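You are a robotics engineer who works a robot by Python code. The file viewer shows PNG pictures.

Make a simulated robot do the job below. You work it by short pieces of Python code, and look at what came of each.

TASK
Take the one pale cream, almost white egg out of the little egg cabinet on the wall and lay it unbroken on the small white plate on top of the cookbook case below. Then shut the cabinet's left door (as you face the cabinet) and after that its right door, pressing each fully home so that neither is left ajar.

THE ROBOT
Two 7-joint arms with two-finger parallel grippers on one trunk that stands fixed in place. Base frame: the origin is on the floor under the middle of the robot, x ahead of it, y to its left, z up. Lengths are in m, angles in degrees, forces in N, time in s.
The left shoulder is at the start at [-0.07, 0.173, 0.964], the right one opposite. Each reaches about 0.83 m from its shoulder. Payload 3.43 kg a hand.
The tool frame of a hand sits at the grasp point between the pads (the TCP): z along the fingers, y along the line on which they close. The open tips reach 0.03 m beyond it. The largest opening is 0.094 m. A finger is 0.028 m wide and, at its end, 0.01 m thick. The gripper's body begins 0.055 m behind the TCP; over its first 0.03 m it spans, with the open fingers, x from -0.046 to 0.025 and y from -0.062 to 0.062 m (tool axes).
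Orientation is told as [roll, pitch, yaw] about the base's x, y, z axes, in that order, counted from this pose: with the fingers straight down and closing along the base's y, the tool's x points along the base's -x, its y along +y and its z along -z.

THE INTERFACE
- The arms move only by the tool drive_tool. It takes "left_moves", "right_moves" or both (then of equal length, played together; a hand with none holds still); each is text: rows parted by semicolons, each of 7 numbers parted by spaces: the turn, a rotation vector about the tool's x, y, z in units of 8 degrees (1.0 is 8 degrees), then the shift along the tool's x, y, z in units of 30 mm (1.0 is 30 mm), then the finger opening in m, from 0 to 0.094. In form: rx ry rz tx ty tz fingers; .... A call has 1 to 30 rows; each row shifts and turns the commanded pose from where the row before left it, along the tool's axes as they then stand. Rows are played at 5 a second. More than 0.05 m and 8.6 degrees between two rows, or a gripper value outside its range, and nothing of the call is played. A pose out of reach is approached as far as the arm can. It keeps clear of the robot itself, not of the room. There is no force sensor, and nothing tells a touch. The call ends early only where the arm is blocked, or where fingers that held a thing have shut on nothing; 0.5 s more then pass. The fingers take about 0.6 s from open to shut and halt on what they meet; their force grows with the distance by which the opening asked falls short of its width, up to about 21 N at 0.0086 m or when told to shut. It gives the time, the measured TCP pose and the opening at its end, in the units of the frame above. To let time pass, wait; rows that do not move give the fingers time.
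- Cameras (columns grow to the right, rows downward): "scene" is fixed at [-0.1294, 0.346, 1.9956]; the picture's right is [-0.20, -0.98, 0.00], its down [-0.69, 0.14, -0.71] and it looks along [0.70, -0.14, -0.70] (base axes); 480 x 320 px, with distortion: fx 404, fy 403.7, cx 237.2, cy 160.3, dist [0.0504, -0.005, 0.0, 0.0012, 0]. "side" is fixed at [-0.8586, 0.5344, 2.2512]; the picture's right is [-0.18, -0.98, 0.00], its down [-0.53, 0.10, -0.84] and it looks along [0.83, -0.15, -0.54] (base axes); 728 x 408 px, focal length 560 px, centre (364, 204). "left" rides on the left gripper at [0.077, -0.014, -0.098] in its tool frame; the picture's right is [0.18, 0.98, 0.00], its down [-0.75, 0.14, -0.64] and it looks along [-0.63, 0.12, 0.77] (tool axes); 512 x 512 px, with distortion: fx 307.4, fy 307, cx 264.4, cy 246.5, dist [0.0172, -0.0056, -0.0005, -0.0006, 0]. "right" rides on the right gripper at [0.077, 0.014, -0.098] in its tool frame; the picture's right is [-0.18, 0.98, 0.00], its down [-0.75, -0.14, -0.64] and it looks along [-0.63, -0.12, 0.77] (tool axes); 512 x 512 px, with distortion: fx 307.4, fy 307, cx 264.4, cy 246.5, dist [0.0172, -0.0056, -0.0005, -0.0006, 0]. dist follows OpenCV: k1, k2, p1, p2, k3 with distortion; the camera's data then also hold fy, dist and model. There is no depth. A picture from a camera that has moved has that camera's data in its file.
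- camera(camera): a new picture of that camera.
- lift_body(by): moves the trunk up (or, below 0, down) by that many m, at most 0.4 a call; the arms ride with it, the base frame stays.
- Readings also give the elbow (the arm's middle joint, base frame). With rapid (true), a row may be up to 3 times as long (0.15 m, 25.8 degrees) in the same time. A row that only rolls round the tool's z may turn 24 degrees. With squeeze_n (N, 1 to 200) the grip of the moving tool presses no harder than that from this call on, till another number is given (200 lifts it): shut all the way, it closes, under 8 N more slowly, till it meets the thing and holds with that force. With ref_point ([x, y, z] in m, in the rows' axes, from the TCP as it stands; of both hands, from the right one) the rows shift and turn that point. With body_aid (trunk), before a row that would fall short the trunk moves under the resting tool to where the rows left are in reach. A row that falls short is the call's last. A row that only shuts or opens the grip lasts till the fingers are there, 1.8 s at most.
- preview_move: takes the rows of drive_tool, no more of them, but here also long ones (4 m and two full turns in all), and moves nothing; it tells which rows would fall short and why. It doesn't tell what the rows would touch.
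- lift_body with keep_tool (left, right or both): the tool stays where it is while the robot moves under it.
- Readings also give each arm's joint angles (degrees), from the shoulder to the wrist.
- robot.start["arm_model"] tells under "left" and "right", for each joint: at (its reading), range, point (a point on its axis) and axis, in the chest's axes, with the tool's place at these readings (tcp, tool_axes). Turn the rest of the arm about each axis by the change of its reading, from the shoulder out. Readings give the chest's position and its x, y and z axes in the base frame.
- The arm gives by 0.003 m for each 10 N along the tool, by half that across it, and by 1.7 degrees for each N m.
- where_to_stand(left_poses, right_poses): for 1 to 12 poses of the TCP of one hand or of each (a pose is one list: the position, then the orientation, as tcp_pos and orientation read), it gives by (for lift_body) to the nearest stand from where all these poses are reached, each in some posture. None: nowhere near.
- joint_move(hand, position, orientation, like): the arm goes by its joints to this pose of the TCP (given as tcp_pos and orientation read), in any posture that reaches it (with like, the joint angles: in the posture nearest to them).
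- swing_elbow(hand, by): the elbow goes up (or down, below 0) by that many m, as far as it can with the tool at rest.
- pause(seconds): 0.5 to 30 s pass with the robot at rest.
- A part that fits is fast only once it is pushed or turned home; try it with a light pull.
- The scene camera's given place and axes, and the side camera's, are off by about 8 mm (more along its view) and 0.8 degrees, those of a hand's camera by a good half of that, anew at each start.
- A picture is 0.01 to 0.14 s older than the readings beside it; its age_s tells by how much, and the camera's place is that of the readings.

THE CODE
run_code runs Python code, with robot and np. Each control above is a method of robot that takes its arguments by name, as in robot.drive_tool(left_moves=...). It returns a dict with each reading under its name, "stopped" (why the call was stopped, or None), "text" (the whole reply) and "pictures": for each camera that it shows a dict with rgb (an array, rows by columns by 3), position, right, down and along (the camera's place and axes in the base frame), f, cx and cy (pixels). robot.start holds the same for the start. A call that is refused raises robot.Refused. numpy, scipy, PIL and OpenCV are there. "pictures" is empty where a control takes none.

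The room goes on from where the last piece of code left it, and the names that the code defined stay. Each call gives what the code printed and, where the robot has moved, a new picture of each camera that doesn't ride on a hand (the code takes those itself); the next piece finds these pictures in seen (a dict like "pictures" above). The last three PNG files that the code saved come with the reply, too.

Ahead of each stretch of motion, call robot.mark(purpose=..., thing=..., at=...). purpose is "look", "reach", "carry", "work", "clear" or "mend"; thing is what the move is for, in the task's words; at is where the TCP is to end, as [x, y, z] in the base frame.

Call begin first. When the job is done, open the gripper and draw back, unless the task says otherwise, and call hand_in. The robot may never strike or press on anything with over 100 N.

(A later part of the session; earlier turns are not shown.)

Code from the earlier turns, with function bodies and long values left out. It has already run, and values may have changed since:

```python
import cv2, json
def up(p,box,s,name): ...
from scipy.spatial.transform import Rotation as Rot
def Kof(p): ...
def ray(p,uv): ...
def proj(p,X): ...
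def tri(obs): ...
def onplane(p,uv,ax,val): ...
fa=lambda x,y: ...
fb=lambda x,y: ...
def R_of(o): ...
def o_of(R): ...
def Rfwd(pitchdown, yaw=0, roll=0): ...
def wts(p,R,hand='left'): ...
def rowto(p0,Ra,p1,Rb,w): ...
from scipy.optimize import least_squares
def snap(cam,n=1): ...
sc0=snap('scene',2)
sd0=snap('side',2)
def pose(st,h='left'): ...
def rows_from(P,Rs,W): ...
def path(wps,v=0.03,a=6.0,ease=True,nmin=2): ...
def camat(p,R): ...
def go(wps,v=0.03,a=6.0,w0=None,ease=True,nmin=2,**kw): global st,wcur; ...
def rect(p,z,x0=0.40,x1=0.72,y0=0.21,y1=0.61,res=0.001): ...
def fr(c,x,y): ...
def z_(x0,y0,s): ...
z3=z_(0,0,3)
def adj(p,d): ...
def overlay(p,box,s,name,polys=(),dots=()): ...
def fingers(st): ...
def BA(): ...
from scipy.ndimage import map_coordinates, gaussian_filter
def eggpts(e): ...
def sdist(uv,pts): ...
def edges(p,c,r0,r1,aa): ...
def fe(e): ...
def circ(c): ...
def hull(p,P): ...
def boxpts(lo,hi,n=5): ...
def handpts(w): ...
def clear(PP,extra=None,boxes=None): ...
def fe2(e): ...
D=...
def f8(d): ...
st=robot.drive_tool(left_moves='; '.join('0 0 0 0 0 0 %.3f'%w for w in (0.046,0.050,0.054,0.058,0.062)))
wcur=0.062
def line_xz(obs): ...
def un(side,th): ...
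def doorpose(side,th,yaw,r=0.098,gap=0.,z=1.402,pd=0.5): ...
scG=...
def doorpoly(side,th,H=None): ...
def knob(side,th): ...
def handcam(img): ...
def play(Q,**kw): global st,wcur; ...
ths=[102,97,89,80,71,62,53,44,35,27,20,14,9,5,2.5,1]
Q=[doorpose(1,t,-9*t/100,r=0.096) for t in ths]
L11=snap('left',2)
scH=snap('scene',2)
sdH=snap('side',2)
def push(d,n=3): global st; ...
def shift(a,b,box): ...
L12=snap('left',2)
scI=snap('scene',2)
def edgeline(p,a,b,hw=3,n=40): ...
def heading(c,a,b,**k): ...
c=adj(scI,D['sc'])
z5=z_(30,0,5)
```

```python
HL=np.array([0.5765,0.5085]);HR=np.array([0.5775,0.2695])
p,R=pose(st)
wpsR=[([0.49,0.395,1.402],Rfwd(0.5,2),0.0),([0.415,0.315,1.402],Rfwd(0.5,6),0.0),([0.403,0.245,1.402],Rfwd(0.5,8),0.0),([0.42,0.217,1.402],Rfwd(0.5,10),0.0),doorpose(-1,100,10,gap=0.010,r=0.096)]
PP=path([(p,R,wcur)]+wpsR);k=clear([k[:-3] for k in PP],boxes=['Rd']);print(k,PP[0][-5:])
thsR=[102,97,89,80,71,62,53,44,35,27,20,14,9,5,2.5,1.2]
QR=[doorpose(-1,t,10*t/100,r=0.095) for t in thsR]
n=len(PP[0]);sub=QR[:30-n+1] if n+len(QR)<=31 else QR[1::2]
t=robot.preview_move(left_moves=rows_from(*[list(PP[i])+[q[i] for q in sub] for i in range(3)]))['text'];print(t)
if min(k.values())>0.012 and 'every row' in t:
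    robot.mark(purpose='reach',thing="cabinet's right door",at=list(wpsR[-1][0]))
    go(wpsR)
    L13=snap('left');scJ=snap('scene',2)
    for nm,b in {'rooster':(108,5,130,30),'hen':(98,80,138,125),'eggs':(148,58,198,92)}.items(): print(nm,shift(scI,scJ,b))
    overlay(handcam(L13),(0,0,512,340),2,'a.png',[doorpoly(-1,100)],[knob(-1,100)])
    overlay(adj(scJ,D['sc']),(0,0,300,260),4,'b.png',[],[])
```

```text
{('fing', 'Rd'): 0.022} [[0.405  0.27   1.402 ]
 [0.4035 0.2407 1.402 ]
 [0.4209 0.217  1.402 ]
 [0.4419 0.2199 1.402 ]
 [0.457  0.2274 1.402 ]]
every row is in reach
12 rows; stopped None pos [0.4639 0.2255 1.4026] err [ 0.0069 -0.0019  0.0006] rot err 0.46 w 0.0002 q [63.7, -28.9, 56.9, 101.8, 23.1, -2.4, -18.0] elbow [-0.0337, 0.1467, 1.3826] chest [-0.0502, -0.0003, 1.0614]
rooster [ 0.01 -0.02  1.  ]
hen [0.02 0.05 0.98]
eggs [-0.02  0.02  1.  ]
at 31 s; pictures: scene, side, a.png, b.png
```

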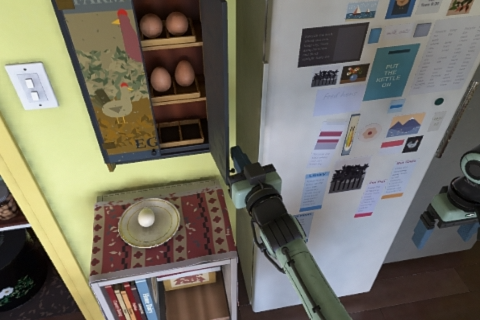

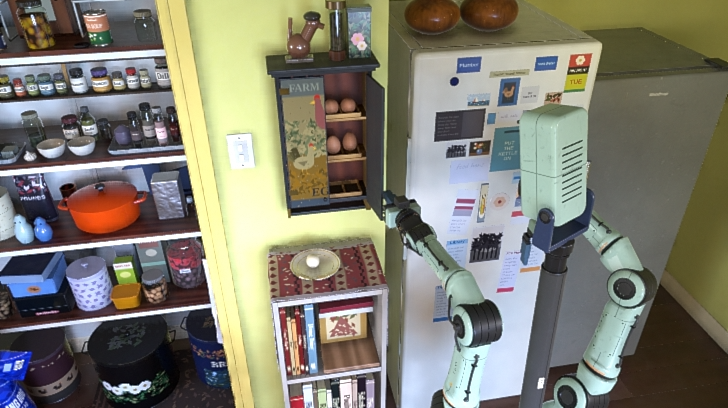

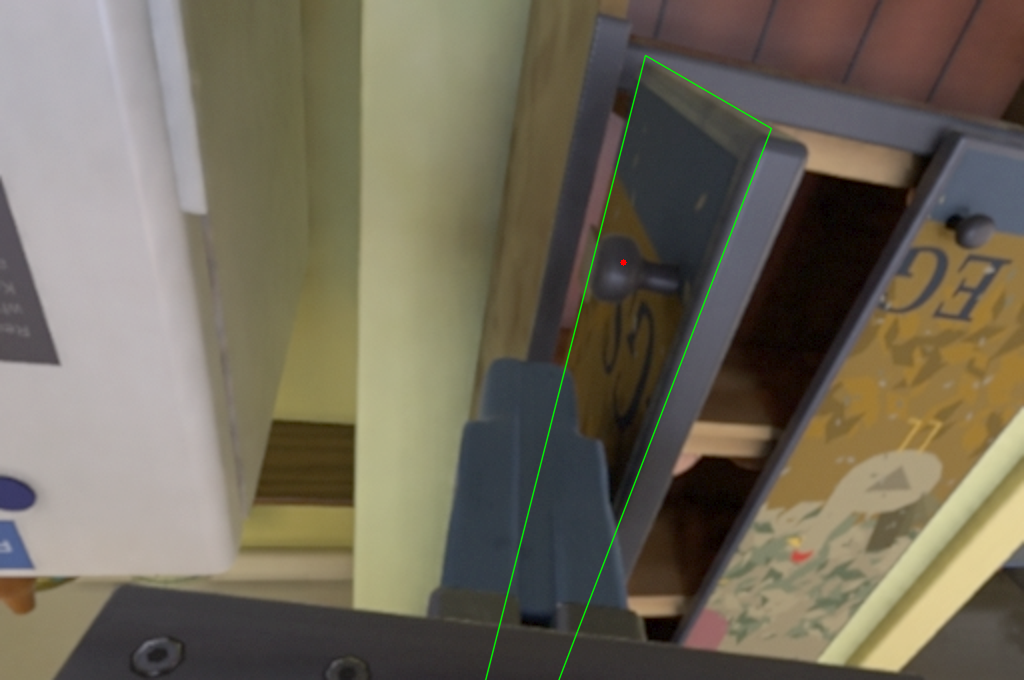

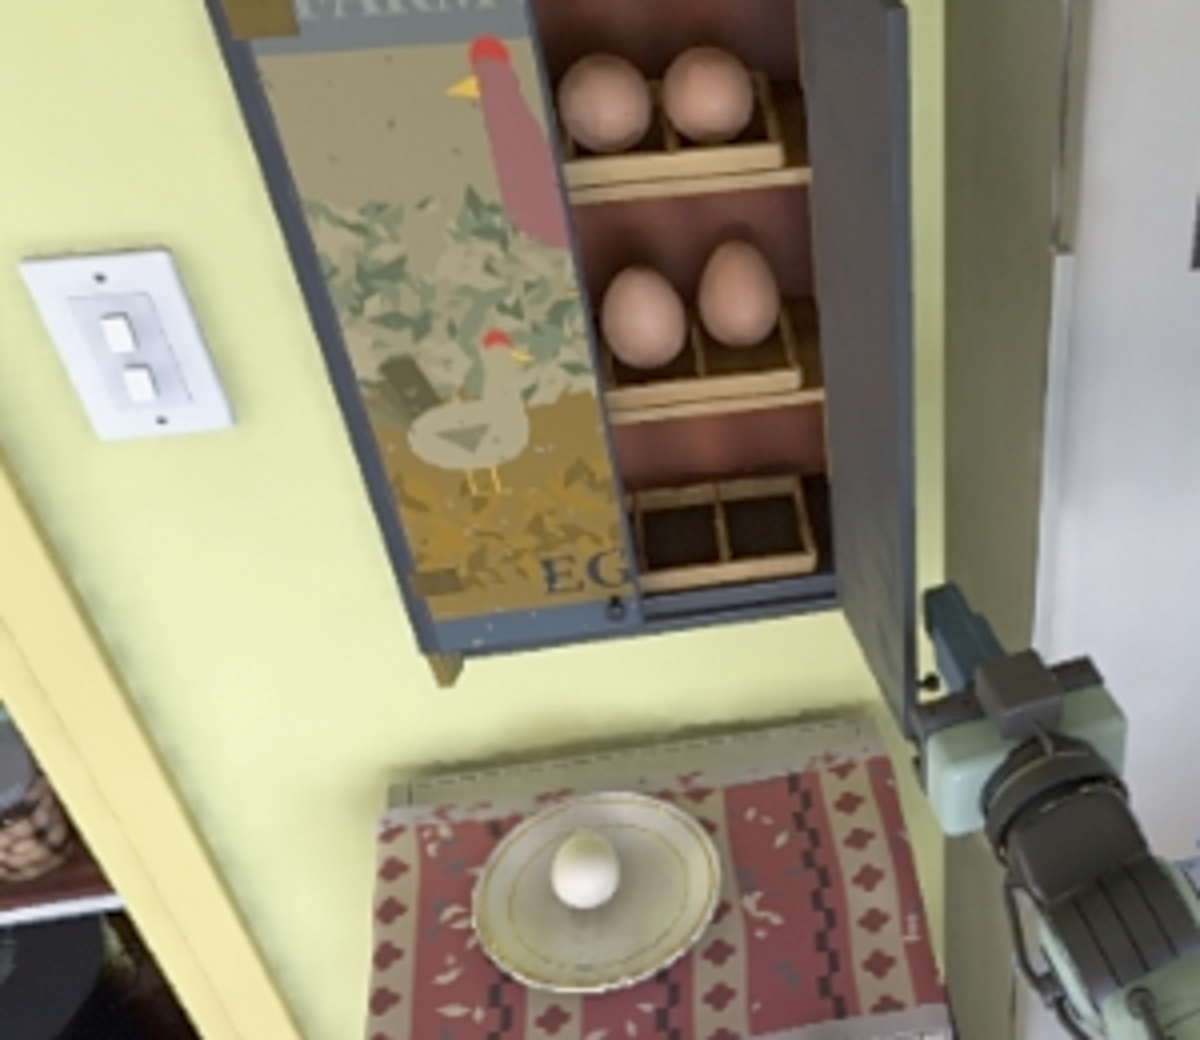

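```python
HR=np.array([0.5765,0.2695])
thsR=[102,97,89,80,71,62,53,44,35,27,20,14,9,5,2.5,1,0]
QR=[doorpose(-1,t,10*t/100,r=0.095-0.005*t/100) for t in thsR]
e=QR[-1];QR+=[(e[0]+[d,0,0],e[1],0.) for d in (0.0015,0.003,0.0042)]
robot.mark(purpose='work',thing="cabinet's right door",at=list(QR[-1][0]))
play(QR)
L14=snap('left',2);scK=snap('scene',2);sdK=snap('side',2);st14=st;print(st['chest position'])
overlay(handcam(L14),(0,0,512,340),3,'a.png')
overlay(adj(scK,D['sc']),(30,0,250,220),5,'b.png')
overlay(adj(sdK,D['sd']),(255,45,400,240),6,'c.png')
```

```text
stopped None pos [0.5473 0.3649 1.4025] err [-0.0034  0.0004  0.0005] rot err [-0.0997  0.1043 -0.0592] q [-46.8, 8.5, -65.4, 74.4, 73.6, 19.8, -83.4] elbow [0.0656, 0.2609, 1.3594] t 35.5
[-0.0532, -0.0001, 1.0618]
at 36 s; pictures: scene, side, a.png, b.png, c.png
```

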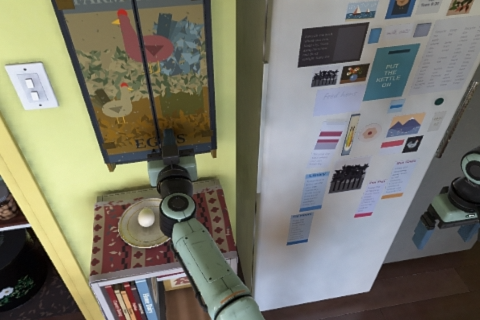

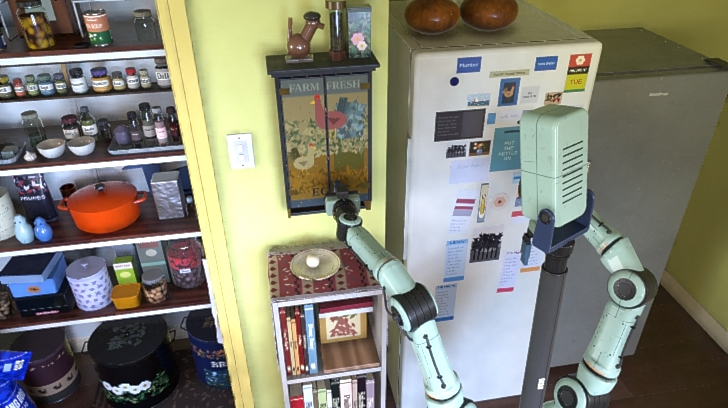

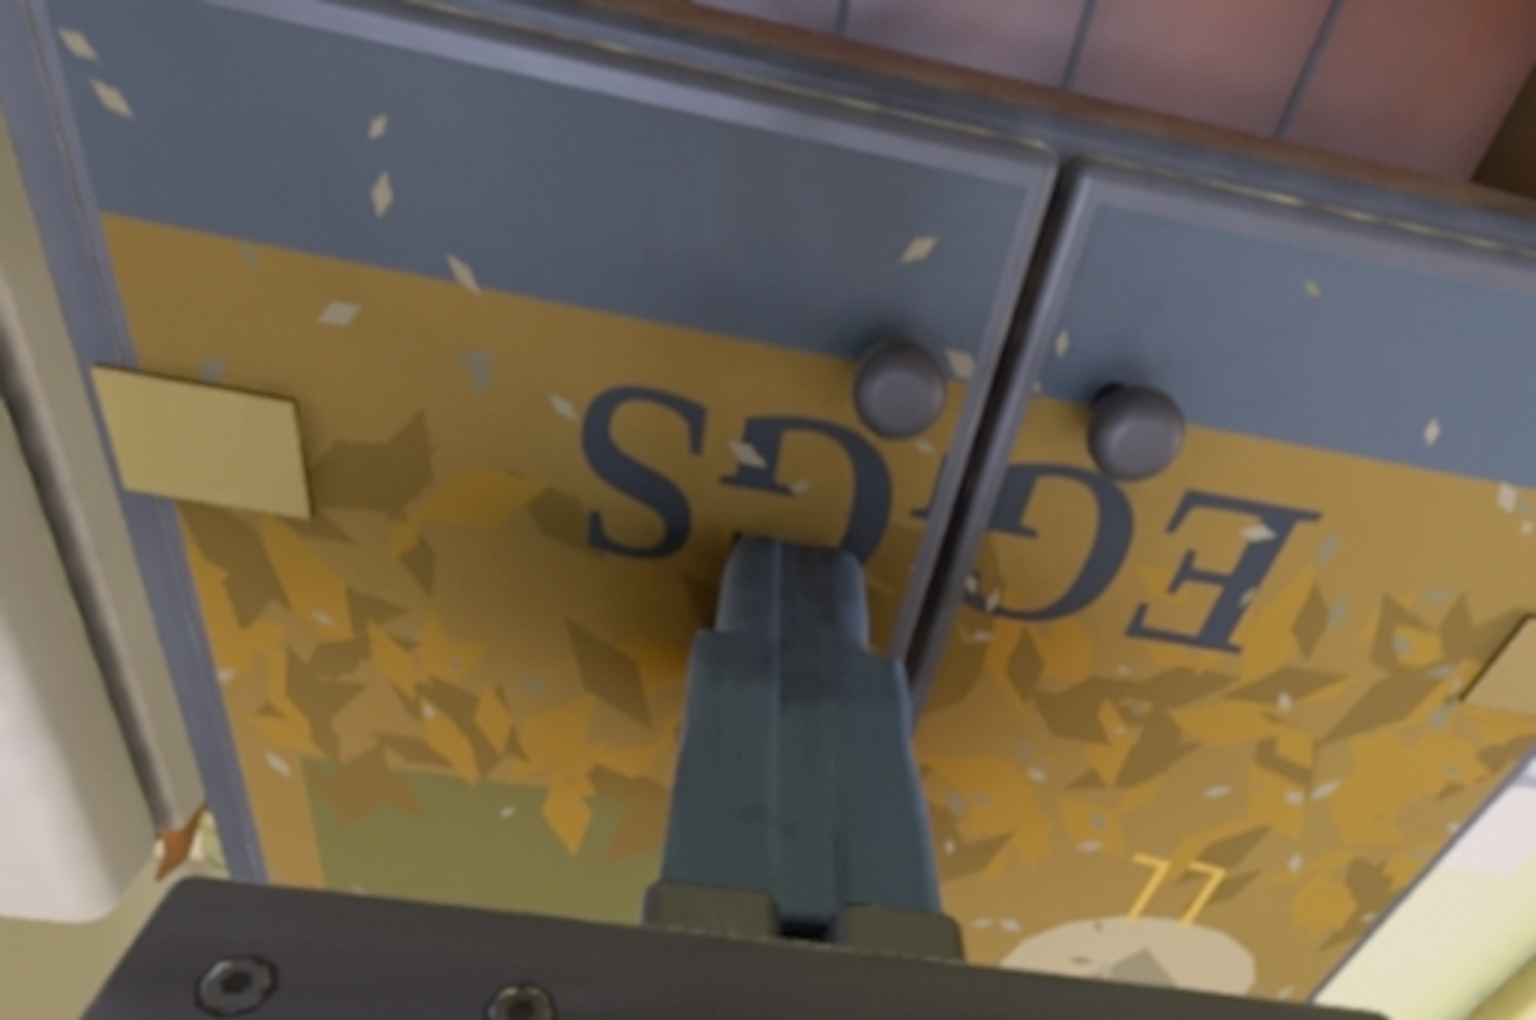

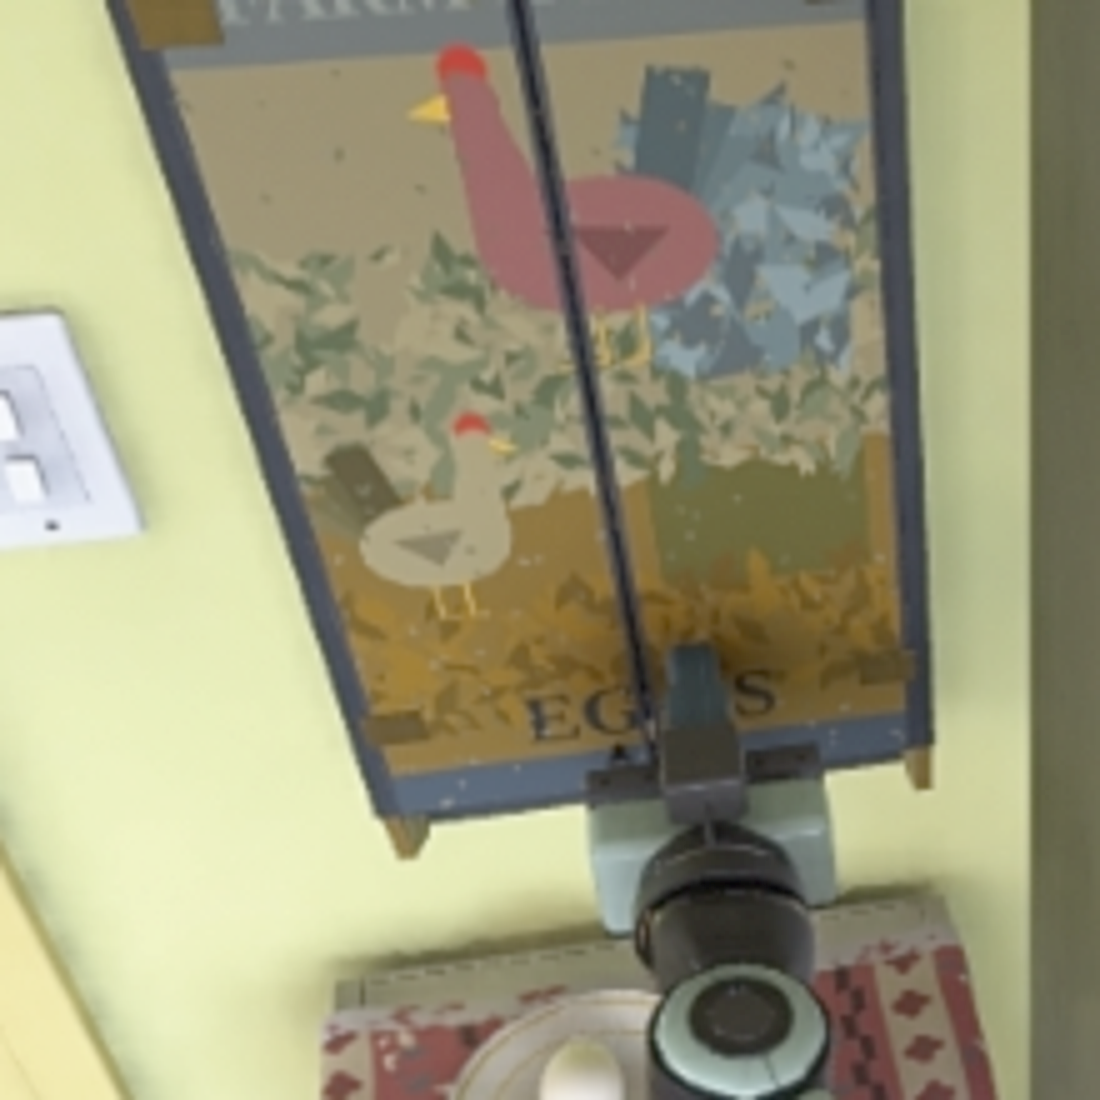

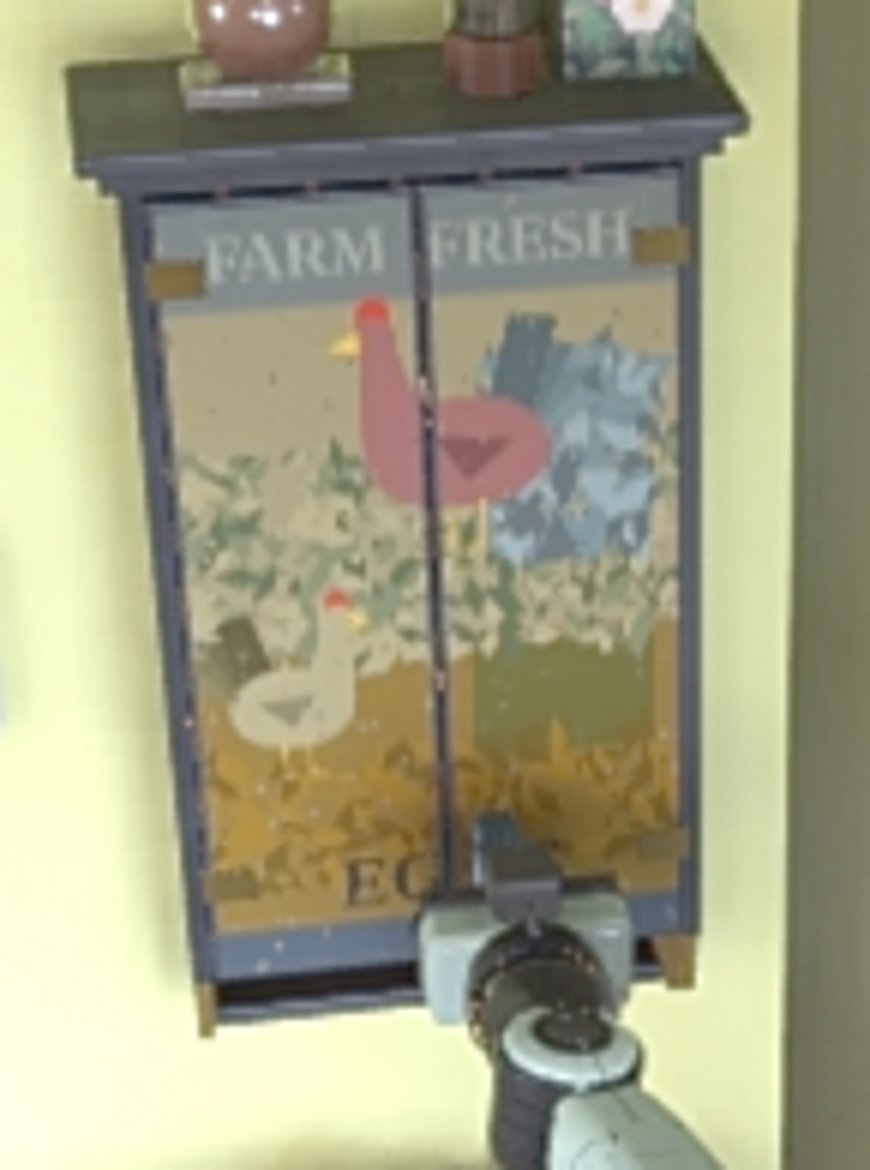

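```python
c=handcam(L14)
hr=heading(c,z3(115,215),z3(845,360));hl=heading(c,z3(1195,428),z3(1490,485));print(hr,hl)
c=adj(scK,D['sc']);print(heading(c,z5(180,70),z5(430,56),hw=1.5),heading(c,z5(550,45),z5(855,22),hw=1.5))
if abs(hr[0]-hl[0])<1:
    robot.mark(purpose='clear',thing="cabinet's right door",at=[0.41,0.335,1.385])
    go([([0.515,0.362,1.402],Rfwd(3,1),0.0),([0.41,0.335,1.385],Rfwd(22,5),0.094)])
    scL=snap('scene',2);sdL=snap('side',2);L15=snap('left',2)
    for nm,b in {'rooster':(108,5,130,30),'hen':(98,80,138,125),'right door':(147,30,185,80),'right low':(158,85,195,118)}.items(): print(nm,shift(scK,scL,b))
    print('egg',shift(scG,scL,(135,205,158,230)),'plate',shift(sc0,scL,(160,198,184,248)),'top things',shift(sd0,sdL,(283,2,375,62)),'switch',shift(sc0,scL,(15,70,50,105)))
    overlay(adj(scL,D['sc']),(0,0,300,320),4,'a.png');overlay(handcam(L15),(0,0,512,340),2,'b.png')
```

```text
(0.17, array([-0.2774,  0.0008,  0.9608]), 0.08) (0.32, array([-0.2768,  0.0015,  0.9609]), 0.06)
(-0.17, array([0.3991, 0.0012, 0.9169]), 0.08) (-0.43, array([0.399 , 0.003 , 0.9169]), 0.08)
7 rows; stopped None pos [0.414  0.3342 1.3845] err [ 0.004  -0.0008 -0.0005] rot err 0.23 w 0.0939 q [-22.1, -17.0, -12.8, 89.0, -35.6, 38.0, 10.7] elbow [-0.055, 0.312, 1.3533] chest [-0.0523, -0.0001, 1.0619]
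rooster [-0.01 -0.    1.  ]
hen [-0.04 -0.02  1.  ]
right door [ 0.01 -0.01  1.  ]
right low [-0.02  0.01  0.99]
egg [0.08 0.03 1.  ] plate [4.29 2.31 0.67] top things [-0.01  0.01  1.  ] switch [-0.12  0.01  0.9 ]
at 38 s; pictures: scene, side, a.png, b.png
```

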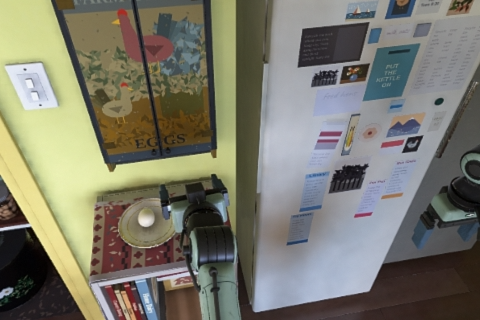

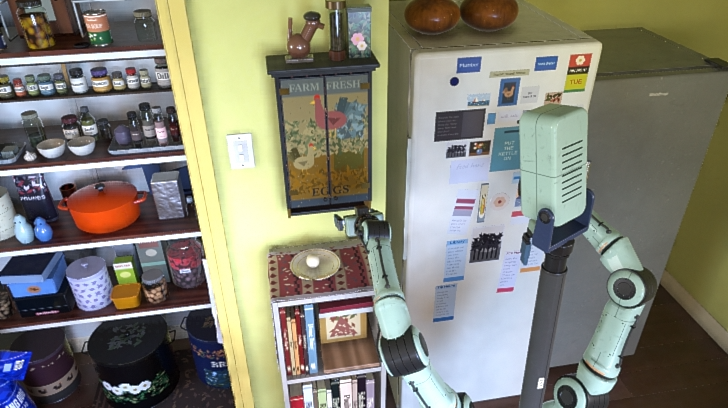

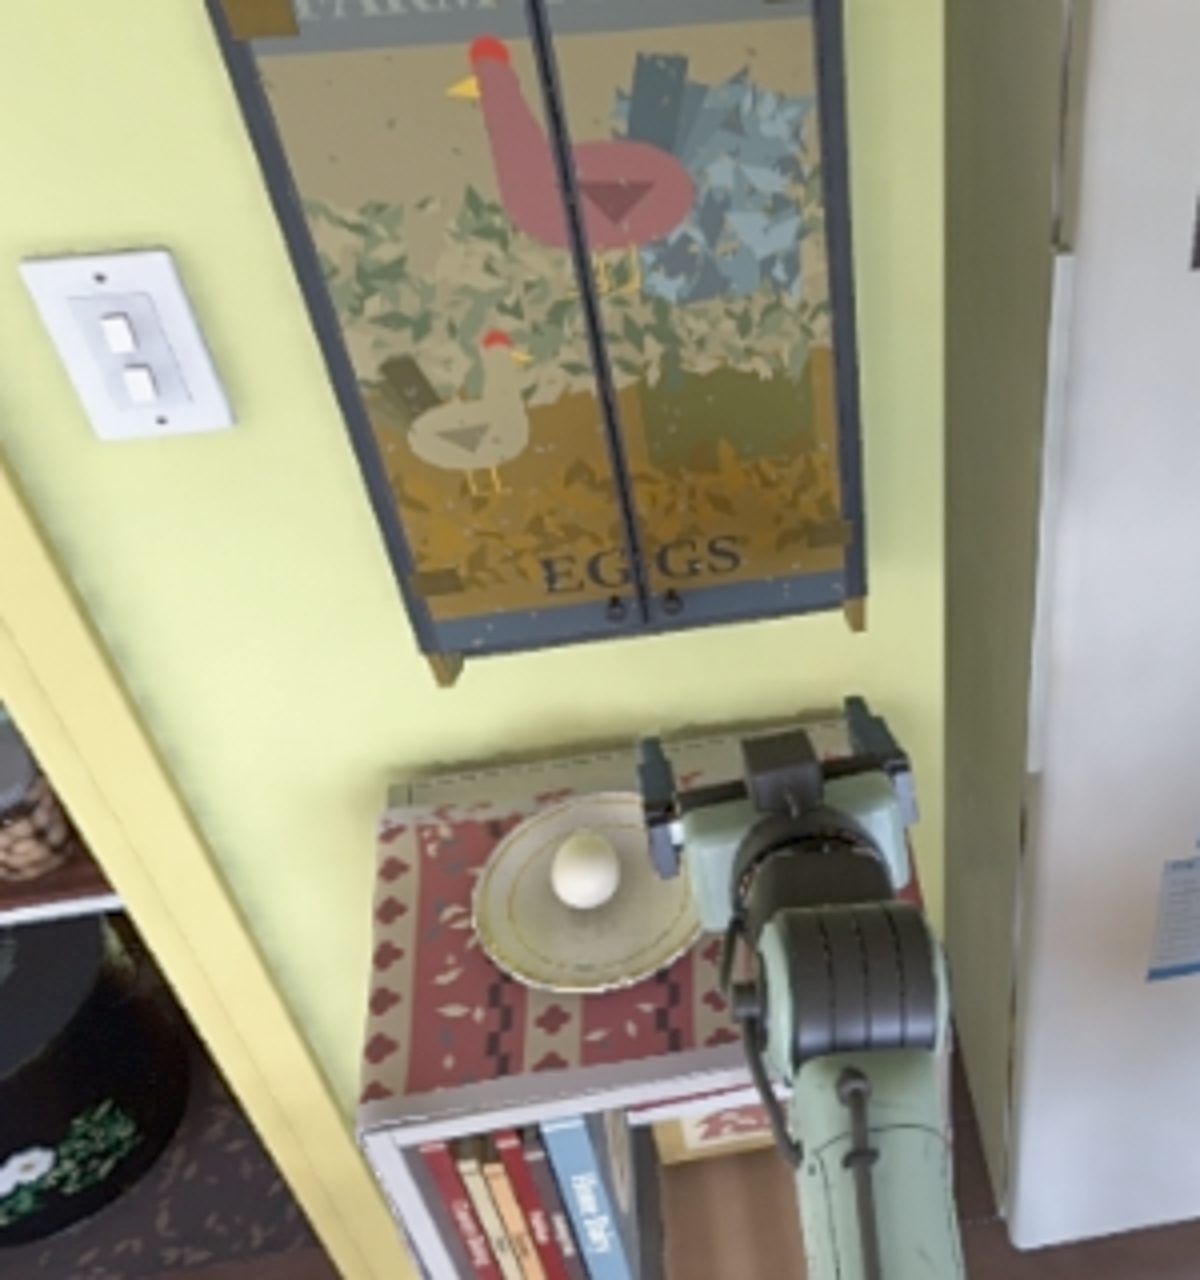

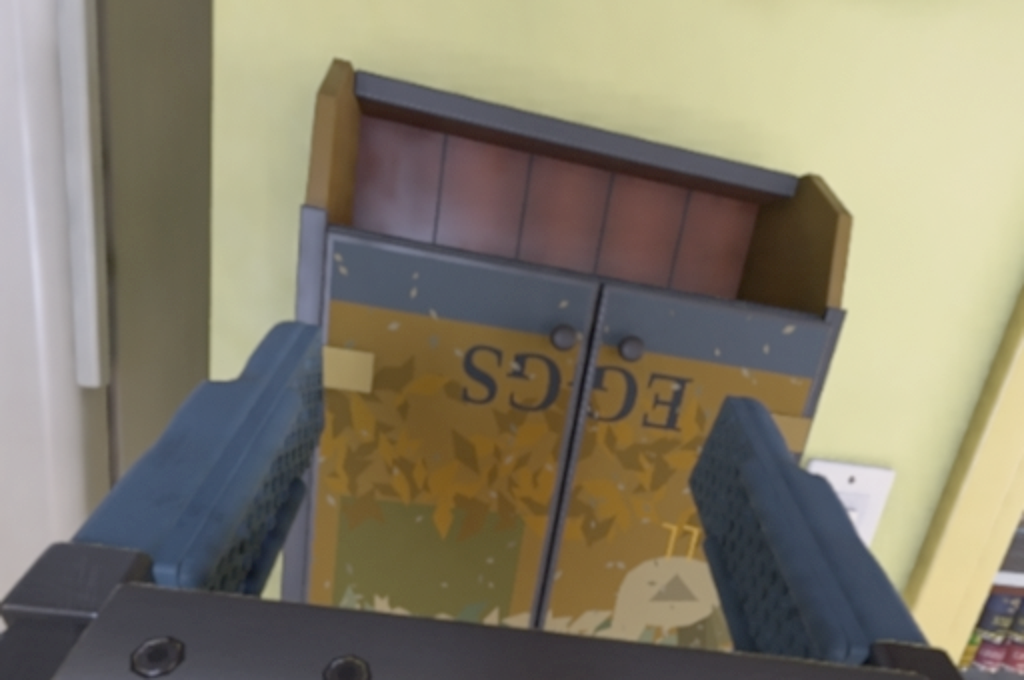

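Request:
hand_in()

```text
Handed in.
```

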